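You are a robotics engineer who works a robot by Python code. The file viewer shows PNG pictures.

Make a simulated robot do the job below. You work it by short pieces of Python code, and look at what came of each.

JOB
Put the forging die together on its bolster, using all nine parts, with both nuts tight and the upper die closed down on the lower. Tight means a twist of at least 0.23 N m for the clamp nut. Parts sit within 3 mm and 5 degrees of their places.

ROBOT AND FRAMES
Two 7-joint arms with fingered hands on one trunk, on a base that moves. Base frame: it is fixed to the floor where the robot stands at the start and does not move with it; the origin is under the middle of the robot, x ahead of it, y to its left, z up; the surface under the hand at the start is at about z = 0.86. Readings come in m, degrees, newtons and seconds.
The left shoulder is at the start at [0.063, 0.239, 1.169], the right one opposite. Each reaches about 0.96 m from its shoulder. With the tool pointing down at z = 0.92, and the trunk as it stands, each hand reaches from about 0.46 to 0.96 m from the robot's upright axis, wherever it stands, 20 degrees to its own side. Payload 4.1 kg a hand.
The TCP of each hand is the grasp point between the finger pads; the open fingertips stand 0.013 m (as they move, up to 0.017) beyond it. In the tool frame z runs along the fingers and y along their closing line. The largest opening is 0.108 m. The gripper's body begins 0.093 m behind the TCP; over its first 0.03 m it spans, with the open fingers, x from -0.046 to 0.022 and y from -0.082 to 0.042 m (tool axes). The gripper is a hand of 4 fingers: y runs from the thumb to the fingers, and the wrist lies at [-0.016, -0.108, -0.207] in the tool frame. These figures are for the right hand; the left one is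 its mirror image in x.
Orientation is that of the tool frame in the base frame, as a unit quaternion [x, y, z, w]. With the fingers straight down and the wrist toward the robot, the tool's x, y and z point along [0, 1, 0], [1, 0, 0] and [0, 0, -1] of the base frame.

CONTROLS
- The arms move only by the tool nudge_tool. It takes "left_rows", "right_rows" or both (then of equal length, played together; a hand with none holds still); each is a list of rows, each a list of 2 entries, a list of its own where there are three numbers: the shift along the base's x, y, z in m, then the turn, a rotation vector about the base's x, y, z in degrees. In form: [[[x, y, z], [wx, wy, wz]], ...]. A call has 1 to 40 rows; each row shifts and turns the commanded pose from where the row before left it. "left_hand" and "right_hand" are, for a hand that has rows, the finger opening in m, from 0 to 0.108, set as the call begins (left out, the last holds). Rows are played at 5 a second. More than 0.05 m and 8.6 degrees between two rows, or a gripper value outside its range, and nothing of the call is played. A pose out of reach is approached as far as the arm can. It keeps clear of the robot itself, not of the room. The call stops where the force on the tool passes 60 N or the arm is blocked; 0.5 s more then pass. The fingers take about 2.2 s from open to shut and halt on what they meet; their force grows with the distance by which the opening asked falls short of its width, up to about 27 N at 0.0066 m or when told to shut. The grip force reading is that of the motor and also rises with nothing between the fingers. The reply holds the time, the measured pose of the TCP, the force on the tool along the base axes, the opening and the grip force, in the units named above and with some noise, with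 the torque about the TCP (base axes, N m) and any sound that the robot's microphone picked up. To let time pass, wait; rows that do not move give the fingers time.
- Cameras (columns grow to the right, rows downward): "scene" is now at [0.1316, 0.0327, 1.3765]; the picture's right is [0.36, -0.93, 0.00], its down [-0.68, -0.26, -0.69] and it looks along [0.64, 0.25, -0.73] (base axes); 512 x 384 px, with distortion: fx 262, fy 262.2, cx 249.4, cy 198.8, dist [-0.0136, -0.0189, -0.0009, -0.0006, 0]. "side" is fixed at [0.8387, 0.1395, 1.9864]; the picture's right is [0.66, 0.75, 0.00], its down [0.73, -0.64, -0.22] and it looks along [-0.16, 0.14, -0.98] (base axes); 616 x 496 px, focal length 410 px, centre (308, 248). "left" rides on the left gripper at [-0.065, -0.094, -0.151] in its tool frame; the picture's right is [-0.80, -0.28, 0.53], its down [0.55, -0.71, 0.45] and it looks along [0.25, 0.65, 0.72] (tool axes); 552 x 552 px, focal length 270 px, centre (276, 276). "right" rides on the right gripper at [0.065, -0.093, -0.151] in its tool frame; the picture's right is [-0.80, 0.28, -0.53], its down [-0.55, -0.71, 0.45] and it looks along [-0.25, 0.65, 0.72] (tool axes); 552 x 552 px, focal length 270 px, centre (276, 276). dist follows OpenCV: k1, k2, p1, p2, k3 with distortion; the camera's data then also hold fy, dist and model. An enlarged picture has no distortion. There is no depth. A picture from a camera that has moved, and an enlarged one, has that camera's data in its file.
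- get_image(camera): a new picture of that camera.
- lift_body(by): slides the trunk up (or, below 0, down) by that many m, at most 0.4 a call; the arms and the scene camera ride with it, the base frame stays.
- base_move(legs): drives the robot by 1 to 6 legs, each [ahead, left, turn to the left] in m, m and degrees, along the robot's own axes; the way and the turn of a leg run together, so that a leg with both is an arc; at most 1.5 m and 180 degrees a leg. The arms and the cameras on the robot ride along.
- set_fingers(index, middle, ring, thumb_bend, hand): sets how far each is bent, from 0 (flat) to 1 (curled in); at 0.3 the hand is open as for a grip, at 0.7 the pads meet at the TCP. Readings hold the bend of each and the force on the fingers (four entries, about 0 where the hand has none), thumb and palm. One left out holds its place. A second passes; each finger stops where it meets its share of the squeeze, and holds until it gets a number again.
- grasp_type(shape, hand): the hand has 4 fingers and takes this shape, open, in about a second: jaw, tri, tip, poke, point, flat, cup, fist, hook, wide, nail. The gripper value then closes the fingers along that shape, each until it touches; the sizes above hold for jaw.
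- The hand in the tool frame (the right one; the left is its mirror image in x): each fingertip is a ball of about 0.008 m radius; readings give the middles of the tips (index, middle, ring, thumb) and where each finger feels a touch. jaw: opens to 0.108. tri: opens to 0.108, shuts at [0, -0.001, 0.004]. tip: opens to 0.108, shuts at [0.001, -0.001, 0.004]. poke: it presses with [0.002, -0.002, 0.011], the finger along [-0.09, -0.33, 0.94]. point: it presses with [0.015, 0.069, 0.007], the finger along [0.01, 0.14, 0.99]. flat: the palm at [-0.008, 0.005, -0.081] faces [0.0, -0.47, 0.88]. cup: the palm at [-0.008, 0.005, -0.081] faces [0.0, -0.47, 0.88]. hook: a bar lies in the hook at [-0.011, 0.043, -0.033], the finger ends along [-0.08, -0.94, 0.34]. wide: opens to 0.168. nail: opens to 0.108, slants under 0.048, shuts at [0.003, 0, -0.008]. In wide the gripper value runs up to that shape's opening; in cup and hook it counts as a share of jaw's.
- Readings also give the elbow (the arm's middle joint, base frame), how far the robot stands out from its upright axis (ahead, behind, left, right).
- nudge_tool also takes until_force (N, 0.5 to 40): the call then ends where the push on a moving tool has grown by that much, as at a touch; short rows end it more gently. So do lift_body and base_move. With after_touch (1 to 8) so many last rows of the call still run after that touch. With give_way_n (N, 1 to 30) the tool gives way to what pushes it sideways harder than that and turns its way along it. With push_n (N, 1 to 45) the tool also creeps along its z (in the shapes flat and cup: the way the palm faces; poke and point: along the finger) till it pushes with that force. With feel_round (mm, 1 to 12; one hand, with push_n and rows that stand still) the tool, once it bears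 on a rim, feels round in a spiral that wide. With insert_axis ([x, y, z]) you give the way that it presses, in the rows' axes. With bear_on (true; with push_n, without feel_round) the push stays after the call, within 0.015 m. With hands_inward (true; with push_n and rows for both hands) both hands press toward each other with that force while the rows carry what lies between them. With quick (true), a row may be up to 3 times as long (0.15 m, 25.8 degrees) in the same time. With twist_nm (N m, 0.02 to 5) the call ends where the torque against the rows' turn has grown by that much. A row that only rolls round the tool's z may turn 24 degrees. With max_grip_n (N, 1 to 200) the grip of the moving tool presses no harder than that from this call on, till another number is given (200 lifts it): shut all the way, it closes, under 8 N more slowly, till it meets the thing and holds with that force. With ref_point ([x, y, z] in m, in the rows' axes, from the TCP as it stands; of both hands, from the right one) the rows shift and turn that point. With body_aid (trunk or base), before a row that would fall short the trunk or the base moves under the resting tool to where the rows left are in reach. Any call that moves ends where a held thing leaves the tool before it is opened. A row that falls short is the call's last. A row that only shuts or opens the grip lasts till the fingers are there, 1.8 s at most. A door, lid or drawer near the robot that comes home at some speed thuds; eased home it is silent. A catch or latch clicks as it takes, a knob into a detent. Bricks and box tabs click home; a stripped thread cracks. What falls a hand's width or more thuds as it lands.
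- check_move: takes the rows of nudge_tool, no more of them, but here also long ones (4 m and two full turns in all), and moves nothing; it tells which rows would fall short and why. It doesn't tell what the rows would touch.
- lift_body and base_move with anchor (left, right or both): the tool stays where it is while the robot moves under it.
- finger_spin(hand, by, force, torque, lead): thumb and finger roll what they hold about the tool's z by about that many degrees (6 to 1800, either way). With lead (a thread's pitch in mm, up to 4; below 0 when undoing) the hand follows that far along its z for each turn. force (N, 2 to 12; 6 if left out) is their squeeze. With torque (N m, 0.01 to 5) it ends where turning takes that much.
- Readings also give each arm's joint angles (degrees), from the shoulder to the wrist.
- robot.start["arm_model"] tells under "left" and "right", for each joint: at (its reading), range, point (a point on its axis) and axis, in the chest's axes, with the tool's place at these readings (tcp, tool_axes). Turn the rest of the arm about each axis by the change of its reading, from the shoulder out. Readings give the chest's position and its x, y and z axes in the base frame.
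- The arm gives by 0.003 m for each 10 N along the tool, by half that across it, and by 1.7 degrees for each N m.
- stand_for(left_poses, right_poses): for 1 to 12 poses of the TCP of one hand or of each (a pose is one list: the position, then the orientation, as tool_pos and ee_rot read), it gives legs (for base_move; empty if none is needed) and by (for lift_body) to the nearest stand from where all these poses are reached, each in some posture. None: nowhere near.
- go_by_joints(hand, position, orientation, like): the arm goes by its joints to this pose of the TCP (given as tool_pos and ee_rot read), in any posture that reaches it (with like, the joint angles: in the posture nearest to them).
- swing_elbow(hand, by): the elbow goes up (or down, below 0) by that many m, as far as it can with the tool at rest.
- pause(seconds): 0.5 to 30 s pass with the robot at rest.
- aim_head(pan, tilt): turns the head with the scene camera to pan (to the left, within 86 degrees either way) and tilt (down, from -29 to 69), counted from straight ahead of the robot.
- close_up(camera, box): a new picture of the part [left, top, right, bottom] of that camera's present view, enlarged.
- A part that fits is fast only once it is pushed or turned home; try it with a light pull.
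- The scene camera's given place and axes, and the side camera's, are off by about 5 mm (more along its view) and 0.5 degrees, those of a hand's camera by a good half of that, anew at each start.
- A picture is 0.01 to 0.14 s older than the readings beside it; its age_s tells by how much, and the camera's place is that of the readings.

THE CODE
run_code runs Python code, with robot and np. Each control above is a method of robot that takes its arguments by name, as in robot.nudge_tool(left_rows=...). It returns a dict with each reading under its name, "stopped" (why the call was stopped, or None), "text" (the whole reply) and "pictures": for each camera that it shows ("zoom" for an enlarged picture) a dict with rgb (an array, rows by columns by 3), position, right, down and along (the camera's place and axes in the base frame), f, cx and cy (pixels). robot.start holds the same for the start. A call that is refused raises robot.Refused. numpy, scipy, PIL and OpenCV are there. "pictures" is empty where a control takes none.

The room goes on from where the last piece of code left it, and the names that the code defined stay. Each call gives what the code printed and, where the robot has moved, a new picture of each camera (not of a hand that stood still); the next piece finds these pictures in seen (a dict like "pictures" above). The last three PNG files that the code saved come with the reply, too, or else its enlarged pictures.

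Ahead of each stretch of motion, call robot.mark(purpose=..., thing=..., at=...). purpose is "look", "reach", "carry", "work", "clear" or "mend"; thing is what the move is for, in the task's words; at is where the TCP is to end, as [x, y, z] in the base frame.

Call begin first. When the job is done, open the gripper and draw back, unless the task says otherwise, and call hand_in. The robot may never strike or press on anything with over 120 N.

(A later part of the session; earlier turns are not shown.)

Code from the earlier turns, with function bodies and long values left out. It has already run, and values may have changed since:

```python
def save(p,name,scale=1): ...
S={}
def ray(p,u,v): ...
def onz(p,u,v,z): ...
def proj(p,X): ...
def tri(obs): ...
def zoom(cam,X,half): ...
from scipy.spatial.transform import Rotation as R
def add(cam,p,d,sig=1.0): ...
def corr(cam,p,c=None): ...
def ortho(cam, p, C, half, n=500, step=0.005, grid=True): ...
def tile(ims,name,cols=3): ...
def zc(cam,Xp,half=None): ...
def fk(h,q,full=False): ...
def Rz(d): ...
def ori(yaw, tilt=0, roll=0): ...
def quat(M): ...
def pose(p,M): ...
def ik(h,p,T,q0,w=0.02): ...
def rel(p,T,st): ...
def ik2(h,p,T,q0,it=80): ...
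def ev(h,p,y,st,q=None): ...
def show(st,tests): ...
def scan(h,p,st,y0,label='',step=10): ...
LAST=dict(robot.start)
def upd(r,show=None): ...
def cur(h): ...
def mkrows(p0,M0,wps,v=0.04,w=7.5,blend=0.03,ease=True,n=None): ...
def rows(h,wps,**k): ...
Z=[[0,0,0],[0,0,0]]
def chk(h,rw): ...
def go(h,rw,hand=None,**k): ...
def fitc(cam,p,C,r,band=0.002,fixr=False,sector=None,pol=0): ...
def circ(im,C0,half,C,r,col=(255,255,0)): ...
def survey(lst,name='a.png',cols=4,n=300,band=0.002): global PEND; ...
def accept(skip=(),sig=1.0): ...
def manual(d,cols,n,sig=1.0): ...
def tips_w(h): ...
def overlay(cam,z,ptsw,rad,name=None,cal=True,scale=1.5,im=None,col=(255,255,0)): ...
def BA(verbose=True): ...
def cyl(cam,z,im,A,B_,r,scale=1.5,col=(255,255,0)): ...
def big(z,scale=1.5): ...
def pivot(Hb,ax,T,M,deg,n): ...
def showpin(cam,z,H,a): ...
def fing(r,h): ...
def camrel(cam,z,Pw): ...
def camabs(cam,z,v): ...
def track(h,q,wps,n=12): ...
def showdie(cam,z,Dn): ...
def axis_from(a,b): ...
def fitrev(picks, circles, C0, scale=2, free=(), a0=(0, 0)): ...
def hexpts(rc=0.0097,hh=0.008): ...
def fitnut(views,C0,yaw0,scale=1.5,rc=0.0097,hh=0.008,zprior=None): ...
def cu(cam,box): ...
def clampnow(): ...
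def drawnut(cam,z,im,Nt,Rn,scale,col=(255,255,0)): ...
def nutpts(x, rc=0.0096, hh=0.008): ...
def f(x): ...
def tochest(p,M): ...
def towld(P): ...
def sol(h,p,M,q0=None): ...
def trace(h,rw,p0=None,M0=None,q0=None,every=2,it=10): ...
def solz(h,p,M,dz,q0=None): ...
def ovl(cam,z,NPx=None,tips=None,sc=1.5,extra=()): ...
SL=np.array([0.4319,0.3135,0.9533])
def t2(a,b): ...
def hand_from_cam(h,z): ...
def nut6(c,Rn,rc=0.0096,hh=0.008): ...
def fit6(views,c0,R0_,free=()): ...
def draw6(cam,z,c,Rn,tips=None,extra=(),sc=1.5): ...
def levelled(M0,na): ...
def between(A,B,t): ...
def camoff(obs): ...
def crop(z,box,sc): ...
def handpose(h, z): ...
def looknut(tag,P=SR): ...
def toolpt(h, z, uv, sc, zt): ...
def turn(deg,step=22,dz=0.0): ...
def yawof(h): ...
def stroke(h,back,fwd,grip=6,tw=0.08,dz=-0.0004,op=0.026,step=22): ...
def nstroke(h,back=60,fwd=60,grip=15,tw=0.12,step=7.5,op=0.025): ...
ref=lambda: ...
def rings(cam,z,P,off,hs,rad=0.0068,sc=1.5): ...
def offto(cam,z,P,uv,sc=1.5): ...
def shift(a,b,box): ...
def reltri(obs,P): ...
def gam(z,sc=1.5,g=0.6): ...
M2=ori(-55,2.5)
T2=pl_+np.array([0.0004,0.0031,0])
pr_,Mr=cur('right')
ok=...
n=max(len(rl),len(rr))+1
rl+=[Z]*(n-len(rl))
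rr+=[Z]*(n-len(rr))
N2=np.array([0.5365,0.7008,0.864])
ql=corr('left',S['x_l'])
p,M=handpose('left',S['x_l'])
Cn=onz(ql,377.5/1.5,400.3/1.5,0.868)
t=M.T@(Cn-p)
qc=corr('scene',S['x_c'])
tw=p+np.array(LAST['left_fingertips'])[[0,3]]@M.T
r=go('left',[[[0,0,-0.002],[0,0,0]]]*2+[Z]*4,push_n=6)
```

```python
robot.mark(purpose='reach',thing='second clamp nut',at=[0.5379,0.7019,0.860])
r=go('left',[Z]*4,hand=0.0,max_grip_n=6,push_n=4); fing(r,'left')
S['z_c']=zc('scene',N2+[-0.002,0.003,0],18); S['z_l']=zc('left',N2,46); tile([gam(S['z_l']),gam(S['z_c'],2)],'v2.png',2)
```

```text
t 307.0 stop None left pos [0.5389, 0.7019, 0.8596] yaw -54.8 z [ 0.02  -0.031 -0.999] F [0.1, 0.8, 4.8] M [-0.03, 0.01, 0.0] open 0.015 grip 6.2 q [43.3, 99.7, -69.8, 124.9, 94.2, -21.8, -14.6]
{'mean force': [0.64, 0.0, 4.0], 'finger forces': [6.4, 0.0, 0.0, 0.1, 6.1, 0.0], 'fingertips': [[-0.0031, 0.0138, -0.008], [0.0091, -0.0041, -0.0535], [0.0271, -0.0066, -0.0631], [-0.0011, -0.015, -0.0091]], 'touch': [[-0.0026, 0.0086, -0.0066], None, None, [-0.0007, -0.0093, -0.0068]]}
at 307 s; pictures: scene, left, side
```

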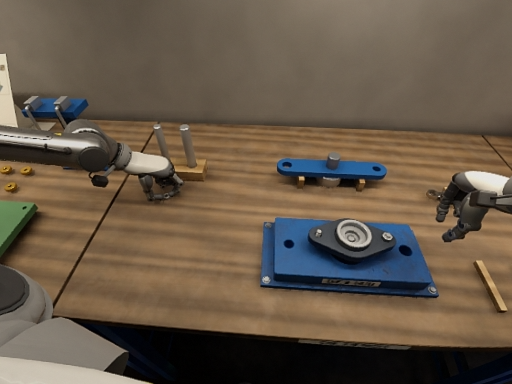

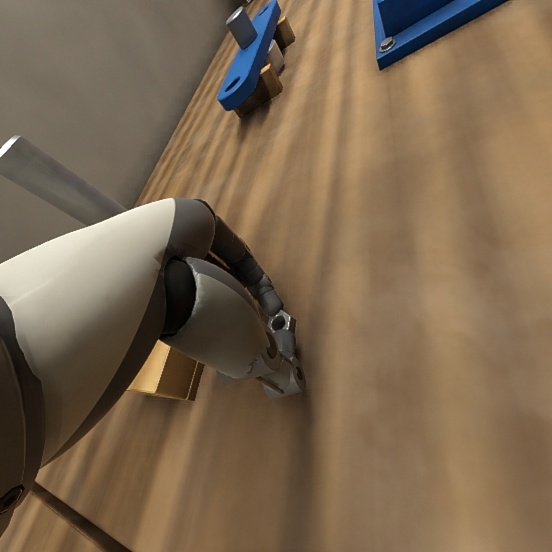

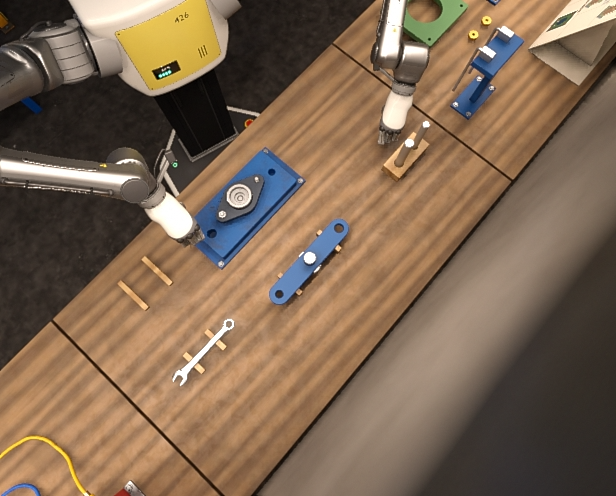

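```python
robot.mark(purpose='carry',thing='second clamp nut',at=[0.538,0.702,0.875])
r=go('left',[[[0,0,0.003],[0,0,0]],[[0,0,0.006],[0,0,0]],[[0,0,0.007],[0,0,0]],Z],max_grip_n=5); fing(r,'left')
Nn=N2+[0,0,0.015]
S['A_c']=zc('scene',Nn,18); S['A_l']=zc('left',Nn,46); tile([gam(S['z_l']),gam(S['A_l']),gam(S['z_c']),gam(S['A_c'])],'v2.png',2)
```

```text
t 308.0 stop None left pos [0.5374, 0.7024, 0.8753] yaw -54.8 z [ 0.02  -0.029 -0.999] F [-0.9, 0.0, -0.1] M [-0.01, 0.01, 0.01] open 0.0137 grip 4.7 q [44.3, 101.0, -68.6, 125.6, 96.7, -23.2, -15.3]
{'finger forces': [4.2, 0.0, 0.1, 0.0, 4.0, 0.1], 'fingertips': [[-0.0031, 0.0138, -0.008], [0.009, -0.0026, -0.0619], [0.0272, -0.0062, -0.0702], [-0.0007, -0.0151, -0.0094]], 'touch': [[-0.0042, 0.0083, -0.0069], None, None, [-0.001, -0.0088, -0.0064]]}
at 308 s; pictures: scene, left, side, v2.png
```

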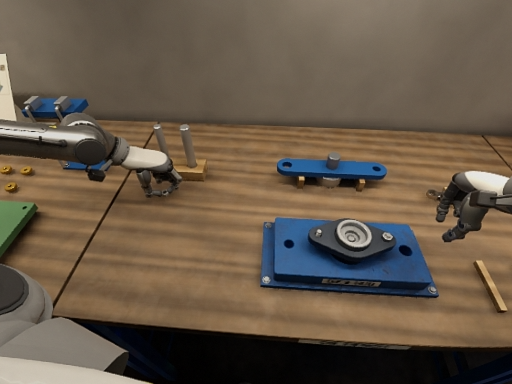

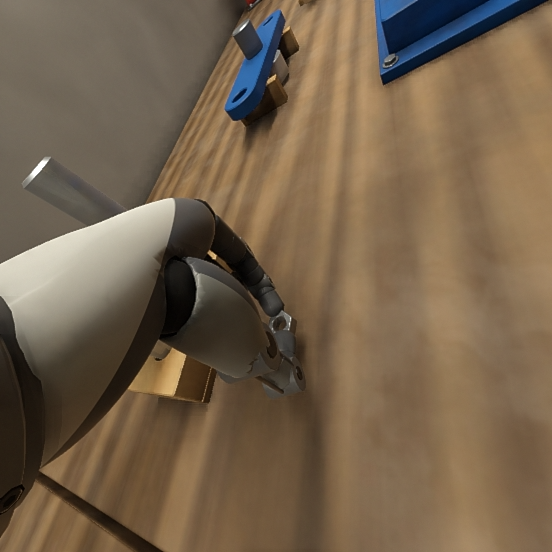

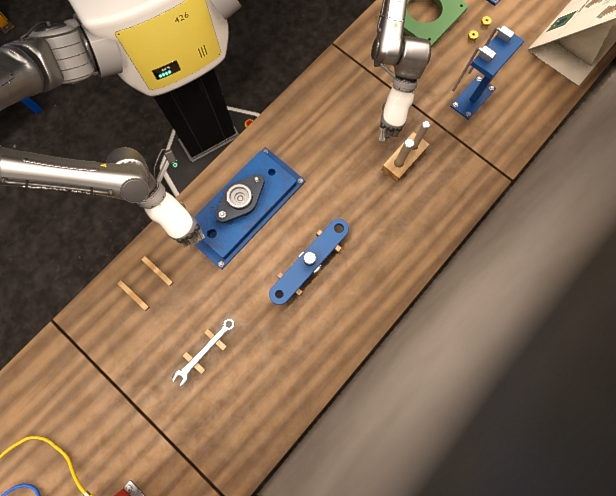

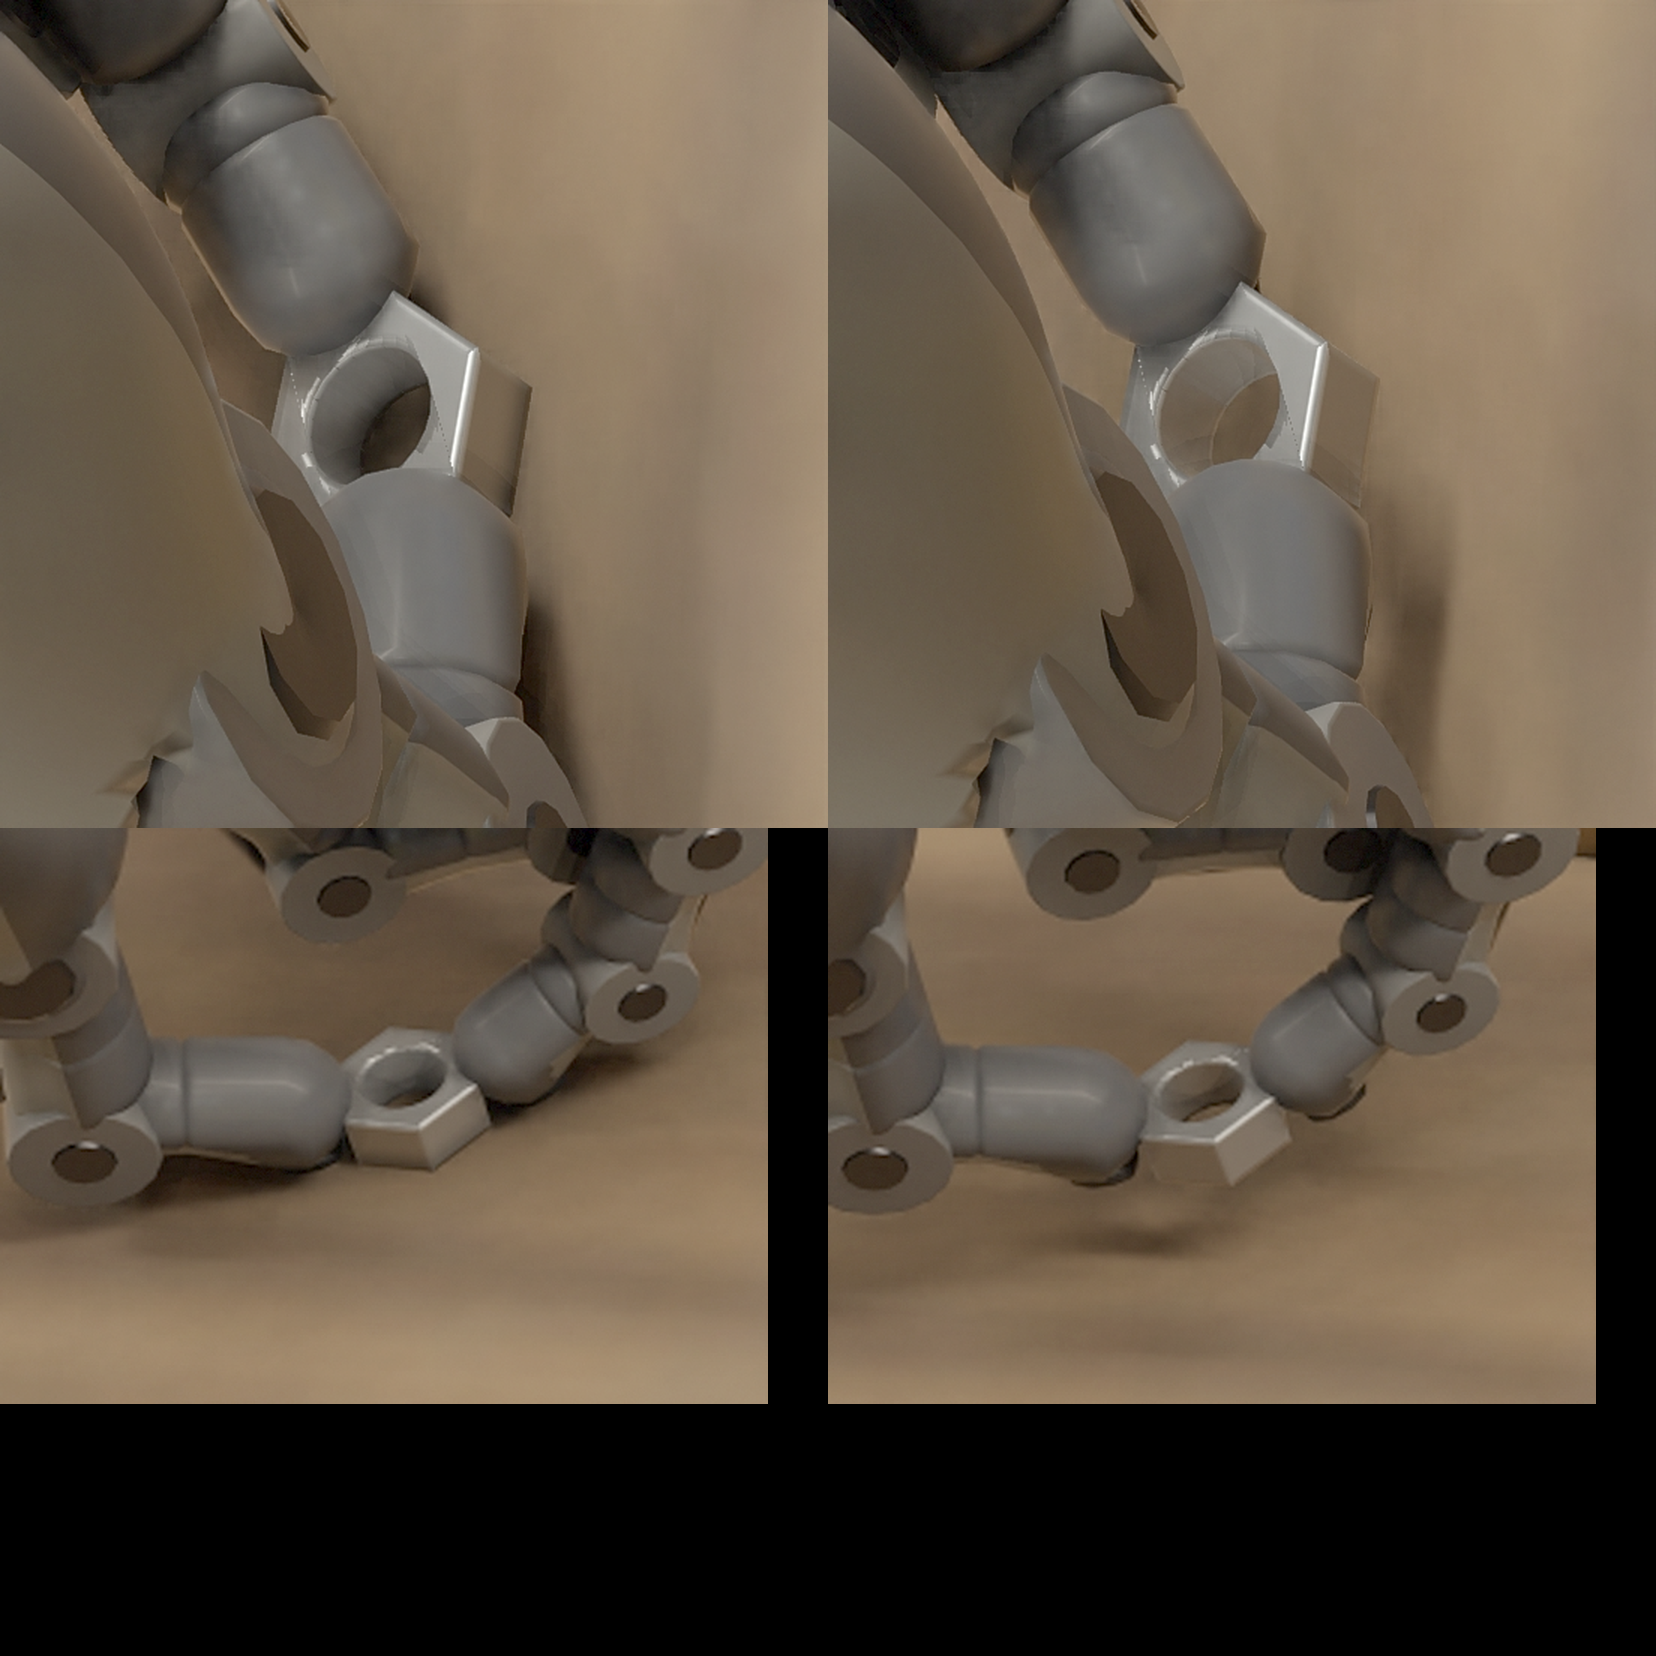

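```python
pA,MA=handpose('left',S['A_l']); qA=corr('left',S['A_l'])
Mn=Rz(-61)@cur('left')[1]; n2t=np.array([-0.0013,0.0,-0.0026])
T=SL+[0,0.0005,0.004+0.0065]-Mn@n2t
p_,M_=cur('left')
rw=rows('left',[((0.54,0.66,0.895),Rz(-6)@M_),((0.545,0.45,0.95),Rz(-42)@M_),((0.495,0.325,0.972),Mn),(T,Mn)],v=0.035,w=7,blend=0.06)+[Z,Z]
c=chk('left',rw); assert 'every row' in c['text']
robot.mark(purpose='carry',thing='second clamp nut',at=T.tolist())
r=go('left',rw); fing(r,'left')
Nn=SL+[0,0,0.008]
S['B_c']=zc('scene',Nn,18); S['B_l']=zc('left',Nn,46); S['B_s']=zc('side',Nn,20); S['B_r']=zc('right',Nn,30)
tile([gam(S['B_l']),gam(S['B_c']),gam(S['B_s']),gam(S['B_r'])],'v2.png',2)
```

```text
18 rows: every row is in reach
left fingertips at the last pose, as now bent (base frame): [[0.425, 0.302, 0.969], [0.444, 0.314, 1.023], [0.461, 0.308, 1.031], [0.44, 0.327, 0.969]]
t 312.2 stop None left pos [0.4341, 0.3114, 0.9608] yaw -115.9 z [-0.021 -0.045 -0.999] F [-0.2, -0.1, -0.3] M [0.02, 0.02, 0.0] open 0.014 grip 4.8 q [73.2, 53.4, -65.2, 128.7, 101.4, -54.7, -20.8]
{'mean force': [-0.22, 0.24, 0.08], 'finger forces': [3.7, 0.0, 0.0, 0.0, 3.7, 0.1], 'fingertips': [[-0.0018, 0.0144, -0.0079], [0.0091, -0.0033, -0.0605], [0.0272, -0.0062, -0.0702], [-0.0007, -0.0151, -0.0094]], 'touch': [[-0.0016, 0.009, -0.0061], None, None, [-0.0014, -0.0088, -0.0062]]}
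at 312 s; pictures: scene, left, side, v2.png
```

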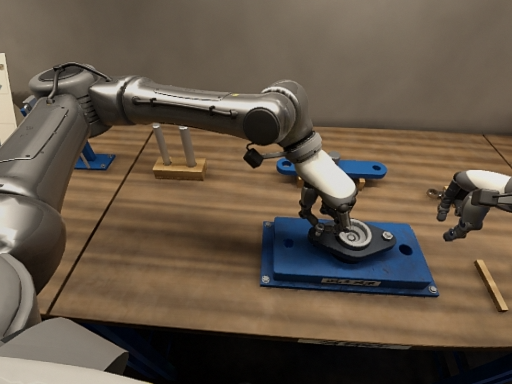

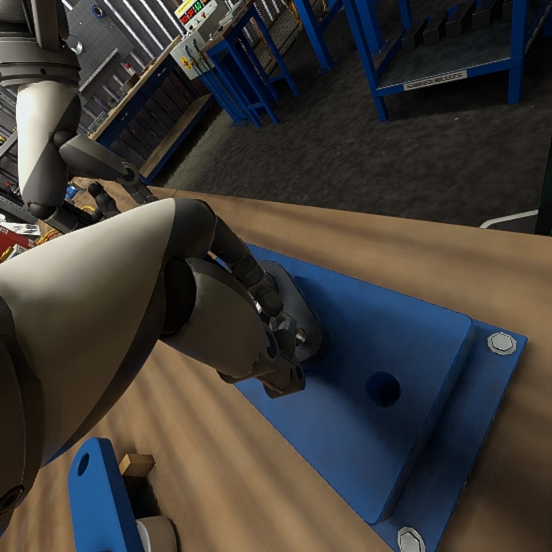

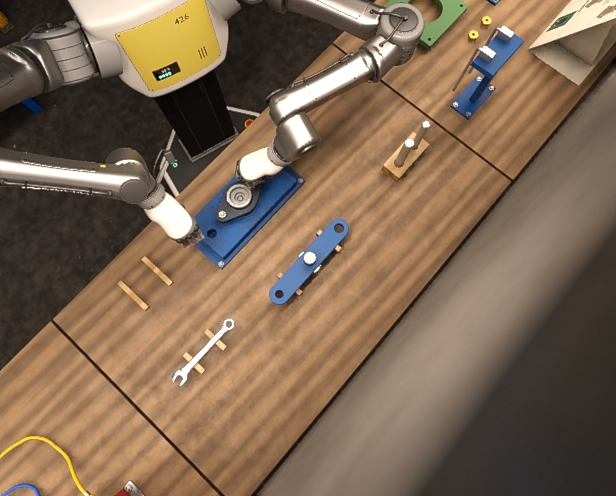

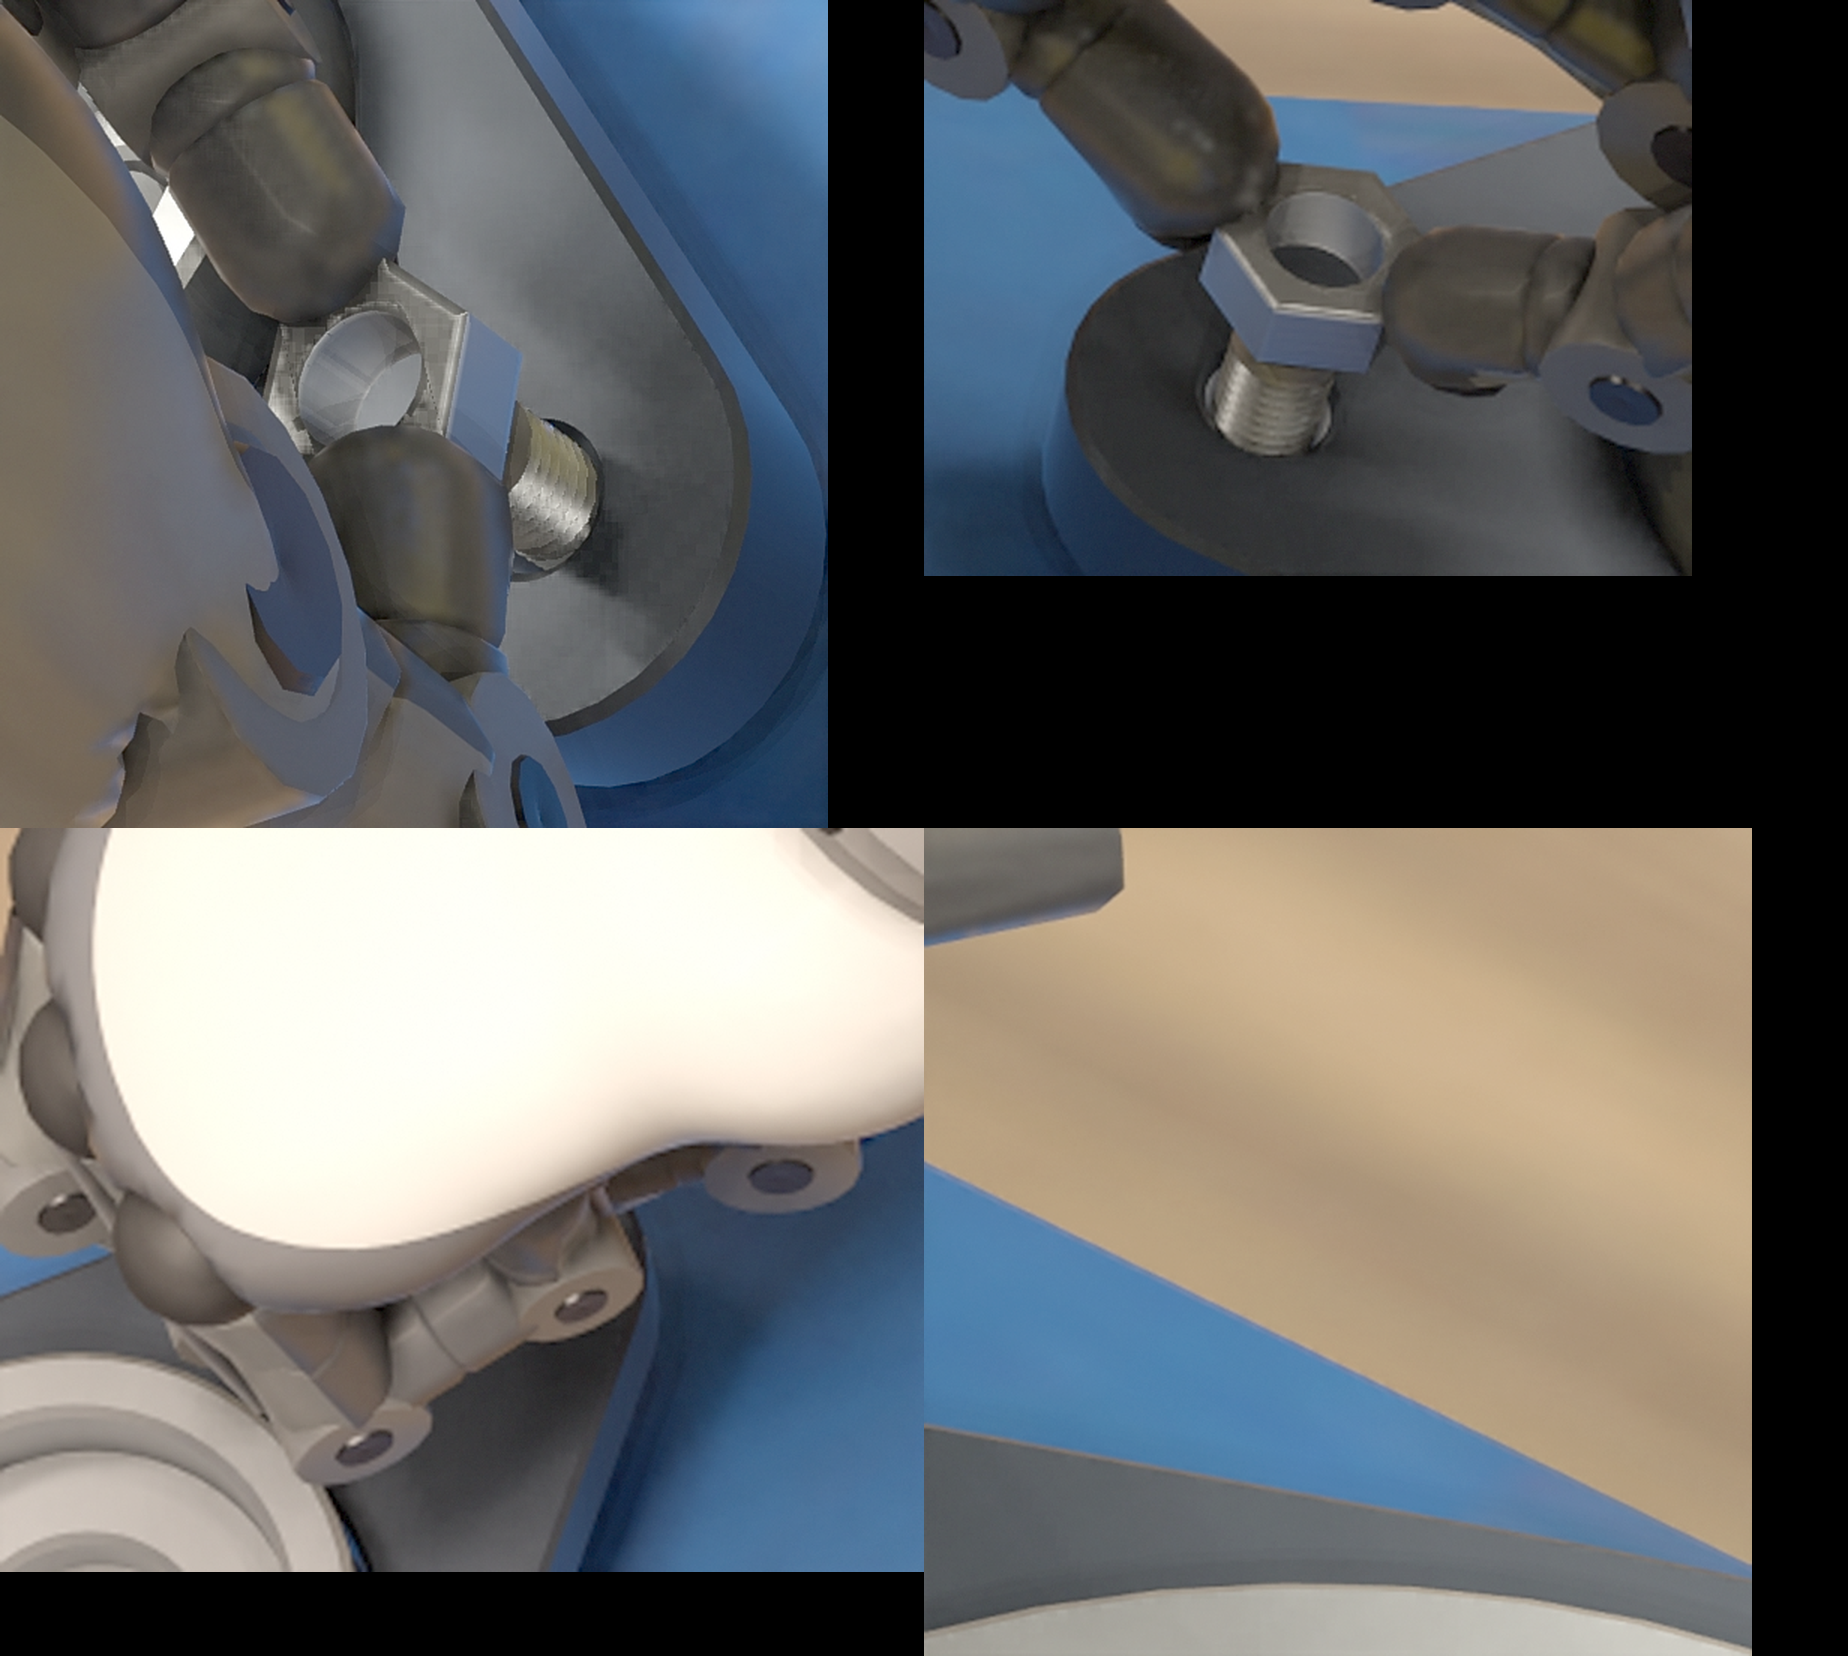

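```python
HM=SL+np.array([0.00066,-0.00021,-0.01129])
Xn=reltri([('left',S['B_l'],(533,500),(360,377),1.5),('scene',S['B_c'],(344.5,400),(401,240),1.5)],HM); print('nut top - stud top',(Xn-SL)*1000)
ims=[]
for cam,k,uv in(('left','B_l',(533,500)),('scene','B_c',(344.5,400))):
    z=dict(S[k]); z['rgb']=(255*(z['rgb']/255.)**0.6).astype(np.uint8); o=offto(cam,z,HM,uv)
    ims.append(ovl(cam,z,extra=[(HM+o,0.0068),(SL+o-[0,0,0.0015],0.005),(Xn+o,0.0053)])); print(o)
tile(ims,'v2.png',2)
Rg=Rz(-116+30)
fit6([('left',S['B_l'],{'o5':(384,259),'o4':(467,314),'i4':(522,353),'i3':(503,482),'o0':(278,323)}),('scene',S['B_c'],{'o0':(1422-924,236),'o1':(1377-924,171),'o3':(1215-924,231),'o4':(1276-924,307),'o5':(1383-924,317),'i3':(1199-924,279),'i4':(1259-924,362),'i5':(1367-924,373)})],Xn-[0,0,0.004],Rg,free=('left',))
```

```text
[-0.47 -0.49 25.68] [np.float64(0.04), np.float64(0.04)]
nut top - stud top [ 0.1866 -0.6963 14.3891]
[-0.0002 -0.0001  0.0001]
[0.0003 0.0003 0.0002]
c [0.4314 0.3135 0.9654] axis [-0.0138  0.0247  0.9996] corner0 [ 0.0764 -0.9967  0.0257] off [ 0.0006  0.0003 -0.0002] rms 0.30
at 312 s; pictures: v2.png
```

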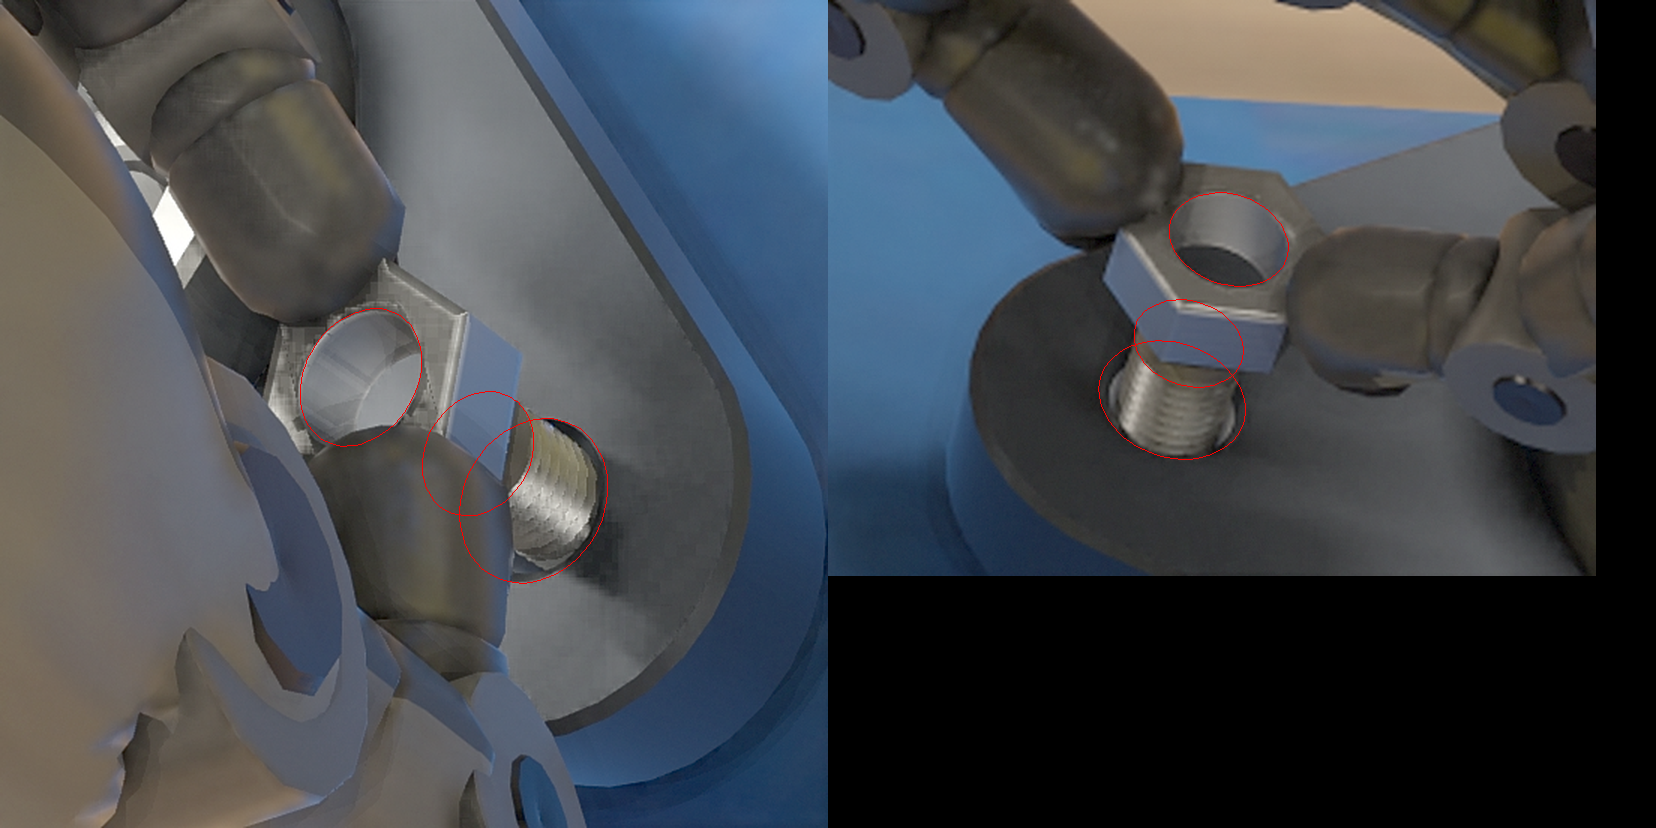

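```python
p_,M_=cur('left')
robot.mark(purpose='carry',thing='second clamp nut',at=(p_+[0,0.0007,-0.0105]).tolist())
rw=[[[-0.0002,0.0007,-0.002],[0,0,0]],[[0,0,-0.002],[0,0,0]]]+[[[0,0,-0.0013],[0,0,0]]]*5+[Z,Z]
r=go('left',rw,until_force=2.5); fing(r,'left')
S['C_c']=zc('scene',SL,18); S['C_l']=zc('left',SL,46); tile([gam(S['C_l']),gam(S['C_c'])],'v2.png',2)
for d in (20,40,60,-150,-180,-210): print(d,robot.check_move(left_rows=turn(d))['text'].split('\n')[0][:150])
```

```text
t 314.2 stop stopped in row 7 (left hand): the force on the tool changed by as much as was asked; the commanded pose now lies on the row's line, as far along as the tool got left pos [0.4329, 0.314, 0.9527] yaw -115.9 z [-0.021 -0.045 -0.999] F [-0.5, -0.6, 0.8] M [0.03, -0.02, -0.01] open 0.0117 grip 4.5 q [72.4, 53.4, -65.7, 128.8, 100.5, -54.4, -21.1]
{'finger forces': [4.4, 0.1, 0.0, 0.0, 2.5, 0.1], 'fingertips': [[-0.0018, 0.0144, -0.0079], [0.0091, -0.0033, -0.0605], [0.0272, -0.0062, -0.0702], [-0.0012, -0.0133, -0.0088]], 'touch': [[-0.0003, 0.0089, -0.0007], None, None, [0.0015, -0.0077, -0.0024]]}
20 every row is in reach
40 every row is in reach
60 every row is in reach
-150 every row is in reach
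-180 left hand would fall short: row 9, 10 (row 9: the arm would meet the other arm; short by 0.0 m and 10.0 degrees; the last pose is in reach with the tr
-210 left hand would fall short: row 9, 10, 11 (row 9: the arm would meet the other arm; short by 0.0 m and 17.0 degrees; another posture of the arm reache
at 314 s; pictures: scene, left, side, v2.png
```

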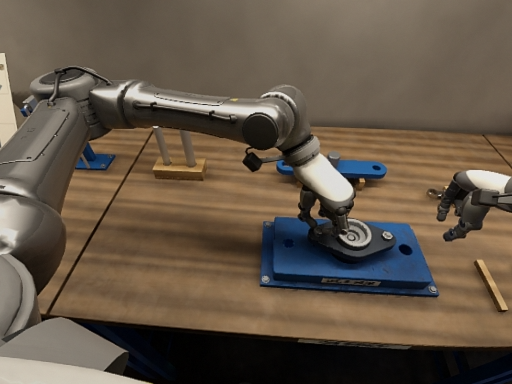

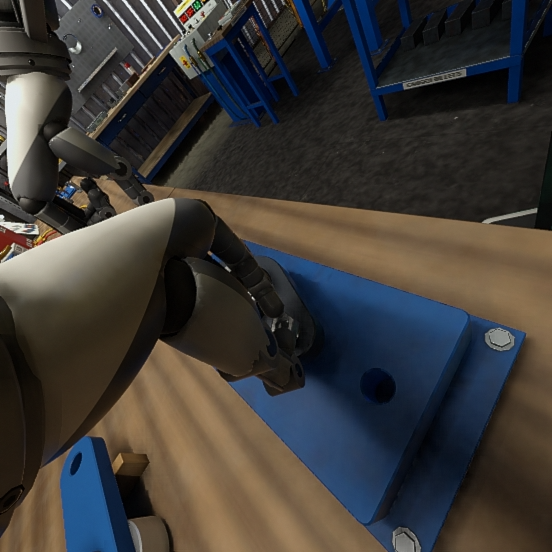

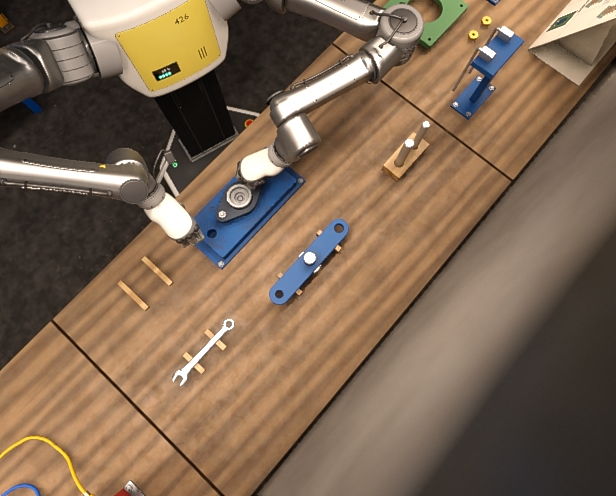

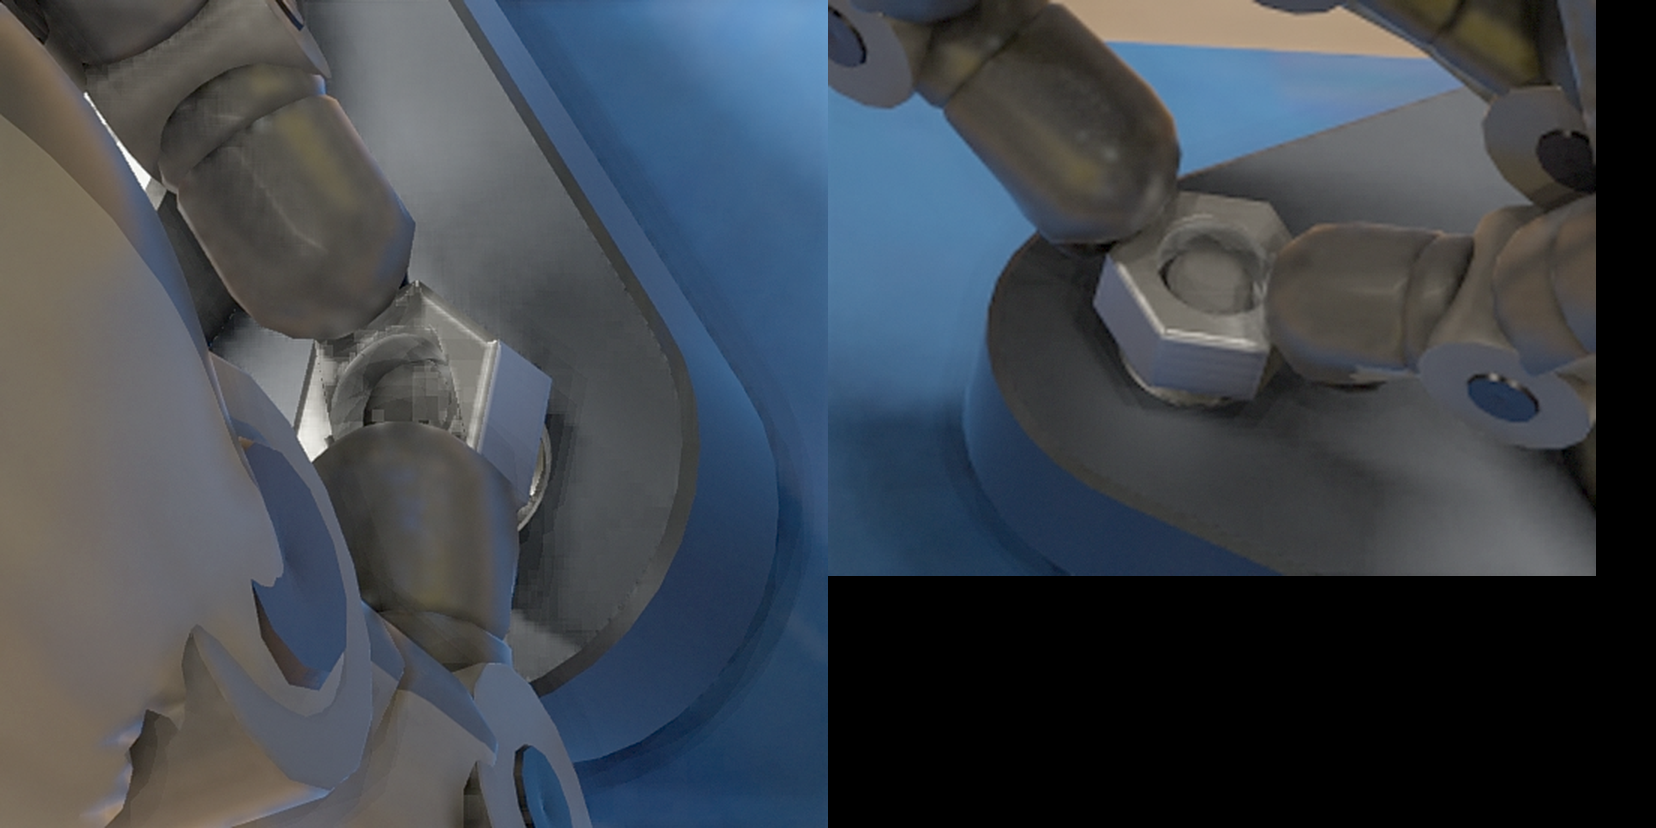

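```python
h='left'; refL=lambda:(cur('left')[1]@np.array([-0.0015,0.0003,0])).tolist()
lev=[[[0,0,-0.001],(np.degrees(R.from_matrix(ori(yawof('left'))@cur('left')[1].T).as_rotvec())/2).tolist()]]*2
print(lev)
for a in (45,60,75):
    rw=lev+turn(-105)+turn(105+a)+turn(-105-a)
    print(a,len(rw),robot.check_move(left_rows=rw)['text'].split('\n')[0][:200])
trace('left',turn(-105)+turn(180),it=12)
```

```text
[[[0, 0, -0.001], [1.276377192286016, -0.5876253002970167, -0.0007120985821649484]], [[0, 0, -0.001], [1.276377192286016, -0.5876253002970167, -0.0007120985821649484]]]
45 24 every row is in reach
60 26 every row is in reach
75 28 every row is in reach
0 [ 73.  51. -64. 124. 110. -60. -36.] e0.0 m20 elb [0.46 0.74 1.16] wr [0.52 0.4  1.15]
2 [ 77.  39. -63. 108. 126. -87. -75.] e0.0 m28 elb [0.48 0.66 1.15] wr [0.55 0.32 1.15]
4 [  90.   31.  -76.  101.  130. -101. -110.] e0.0 m14 elb [0.49 0.58 1.21] wr [0.53 0.24 1.15]
6 [  97.   31.  -85.  101.  135.  -95. -116.] e0.0 m20 elb [0.48 0.56 1.26] wr [0.53 0.24 1.15]
8 [ 94.  41. -84. 106. 139. -75. -89.] e0.0 m25 elb [0.48 0.64 1.25] wr [0.55 0.32 1.15]
10 [ 95.  53. -89. 120. 130. -45. -54.] e0.0 m24 elb [0.46 0.71 1.28] wr [0.52 0.39 1.15]
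12 [ 101.   59. -111.  137.   59.  -21.   35.] e0.0 m7 elb [0.44 0.74 1.31] wr [0.45 0.43 1.15]
14 [ 100.   55. -113.  144.   27.  -52.   97.] e4.4 m0 elb [0.45 0.71 1.3 ] wr [0.37 0.42 1.15]
15 [ 111.   49. -124.  144.   23.  -54.  117.] e9.1 m0 elb [0.45 0.67 1.35] wr [0.36 0.4  1.15]
at 314 s; pictures: scene, side
```

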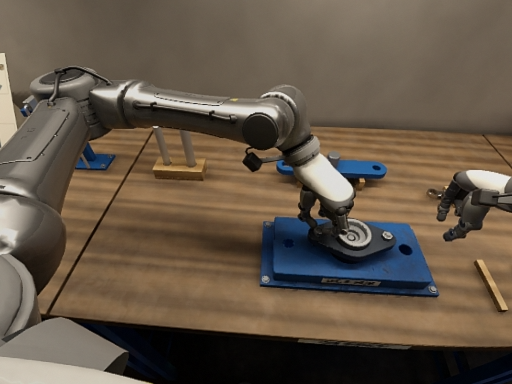

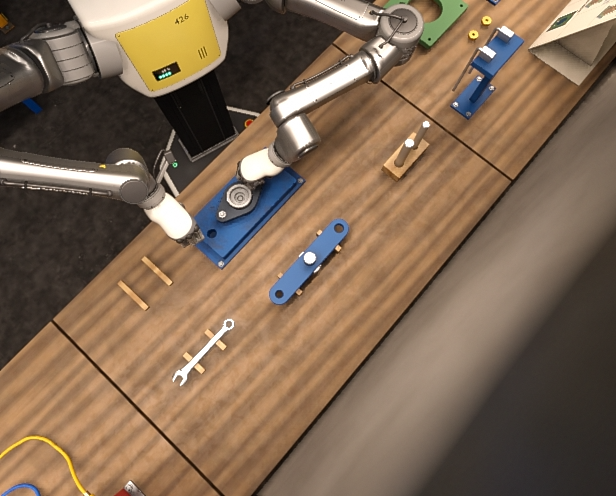

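```python
pl_,Ml=cur('left'); pr_,Mr=cur('right')
PB=np.array([0.641,0.659,1.0188]); PS=np.array([0.632,0.728,1.0188])
rl=[Z]+rows('left',[(pl_+[0,0,0.03],Ml),((0.54,0.42,1.04),ori(-85)),((0.62,0.60,1.075),ori(-32)),(PB+[0,0,0.045],ori(-20))],blend=0.03)
M4=ori(4); TL=np.array([0.4308,0.3135,0.9585])-M4@np.array([0.0003,-0.001,0])
rr=rows('right',[((0.437,0.29,0.995),M4),(TL+[0,0,0.018],M4),(TL,M4)],blend=0.02,v=0.035)
n=max(len(rl),len(rr)+8); rr=[Z]*(n-len(rr))+rr+[Z]; rl=rl+[Z]*(n+1-len(rl))
c=robot.check_move(left_rows=rl,right_rows=rr); print(len(rl),c['text'].split('\n')[0]); assert 'every row' in c['text']
robot.mark(purpose='reach',thing='second clamp nut',at=TL.tolist())
r=upd(robot.nudge_tool(left_rows=rl,right_rows=rr,left_hand=0.027),'left'); upd(r,'right'); fing(r,'right')
S['D_r']=zc('right',SL,46); S['D_c']=zc('scene',SL,22); tile([gam(S['D_r']),gam(S['D_c'])],'v2.png',2)
for d in (-180,-240): print(d,robot.check_move(right_rows=turn(d)+turn(-d))['text'].split('\n')[0][:200])
```

```text
18 every row is in reach
t 319.5 stop None left pos [0.642, 0.6589, 1.0633] yaw -20.1 z [-0.008 -0.003 -1.   ] F [-0.4, 0.0, -0.1] M [-0.01, 0.0, 0.01] open 0.0275 grip 0.1 q [68.9, 94.0, -62.7, 122.1, 78.1, -56.6, 42.2]
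t 319.5 stop None right pos [0.4313, 0.3146, 0.9606] yaw 4.0 z [ 0.    -0.003 -1.   ] F [-0.2, -0.7, 0.2] M [-0.02, 0.0, 0.02] open 0.0267 grip 0.0 q [121.9, 34.1, -107.5, 124.6, -116.2, 58.0, -66.2]
{'finger forces': [0.0, 0.1, 0.1, 0.1, 0.0, 0.0], 'fingertips': [[-0.0003, 0.0215, 0.0046], [-0.0092, -0.0042, -0.0512], [-0.0274, -0.007, -0.06], [-0.0009, -0.0218, 0.0035]]}
-180 every row is in reach
-240 every row is in reach
at 320 s; pictures: scene, right, left, side, v2.png
```

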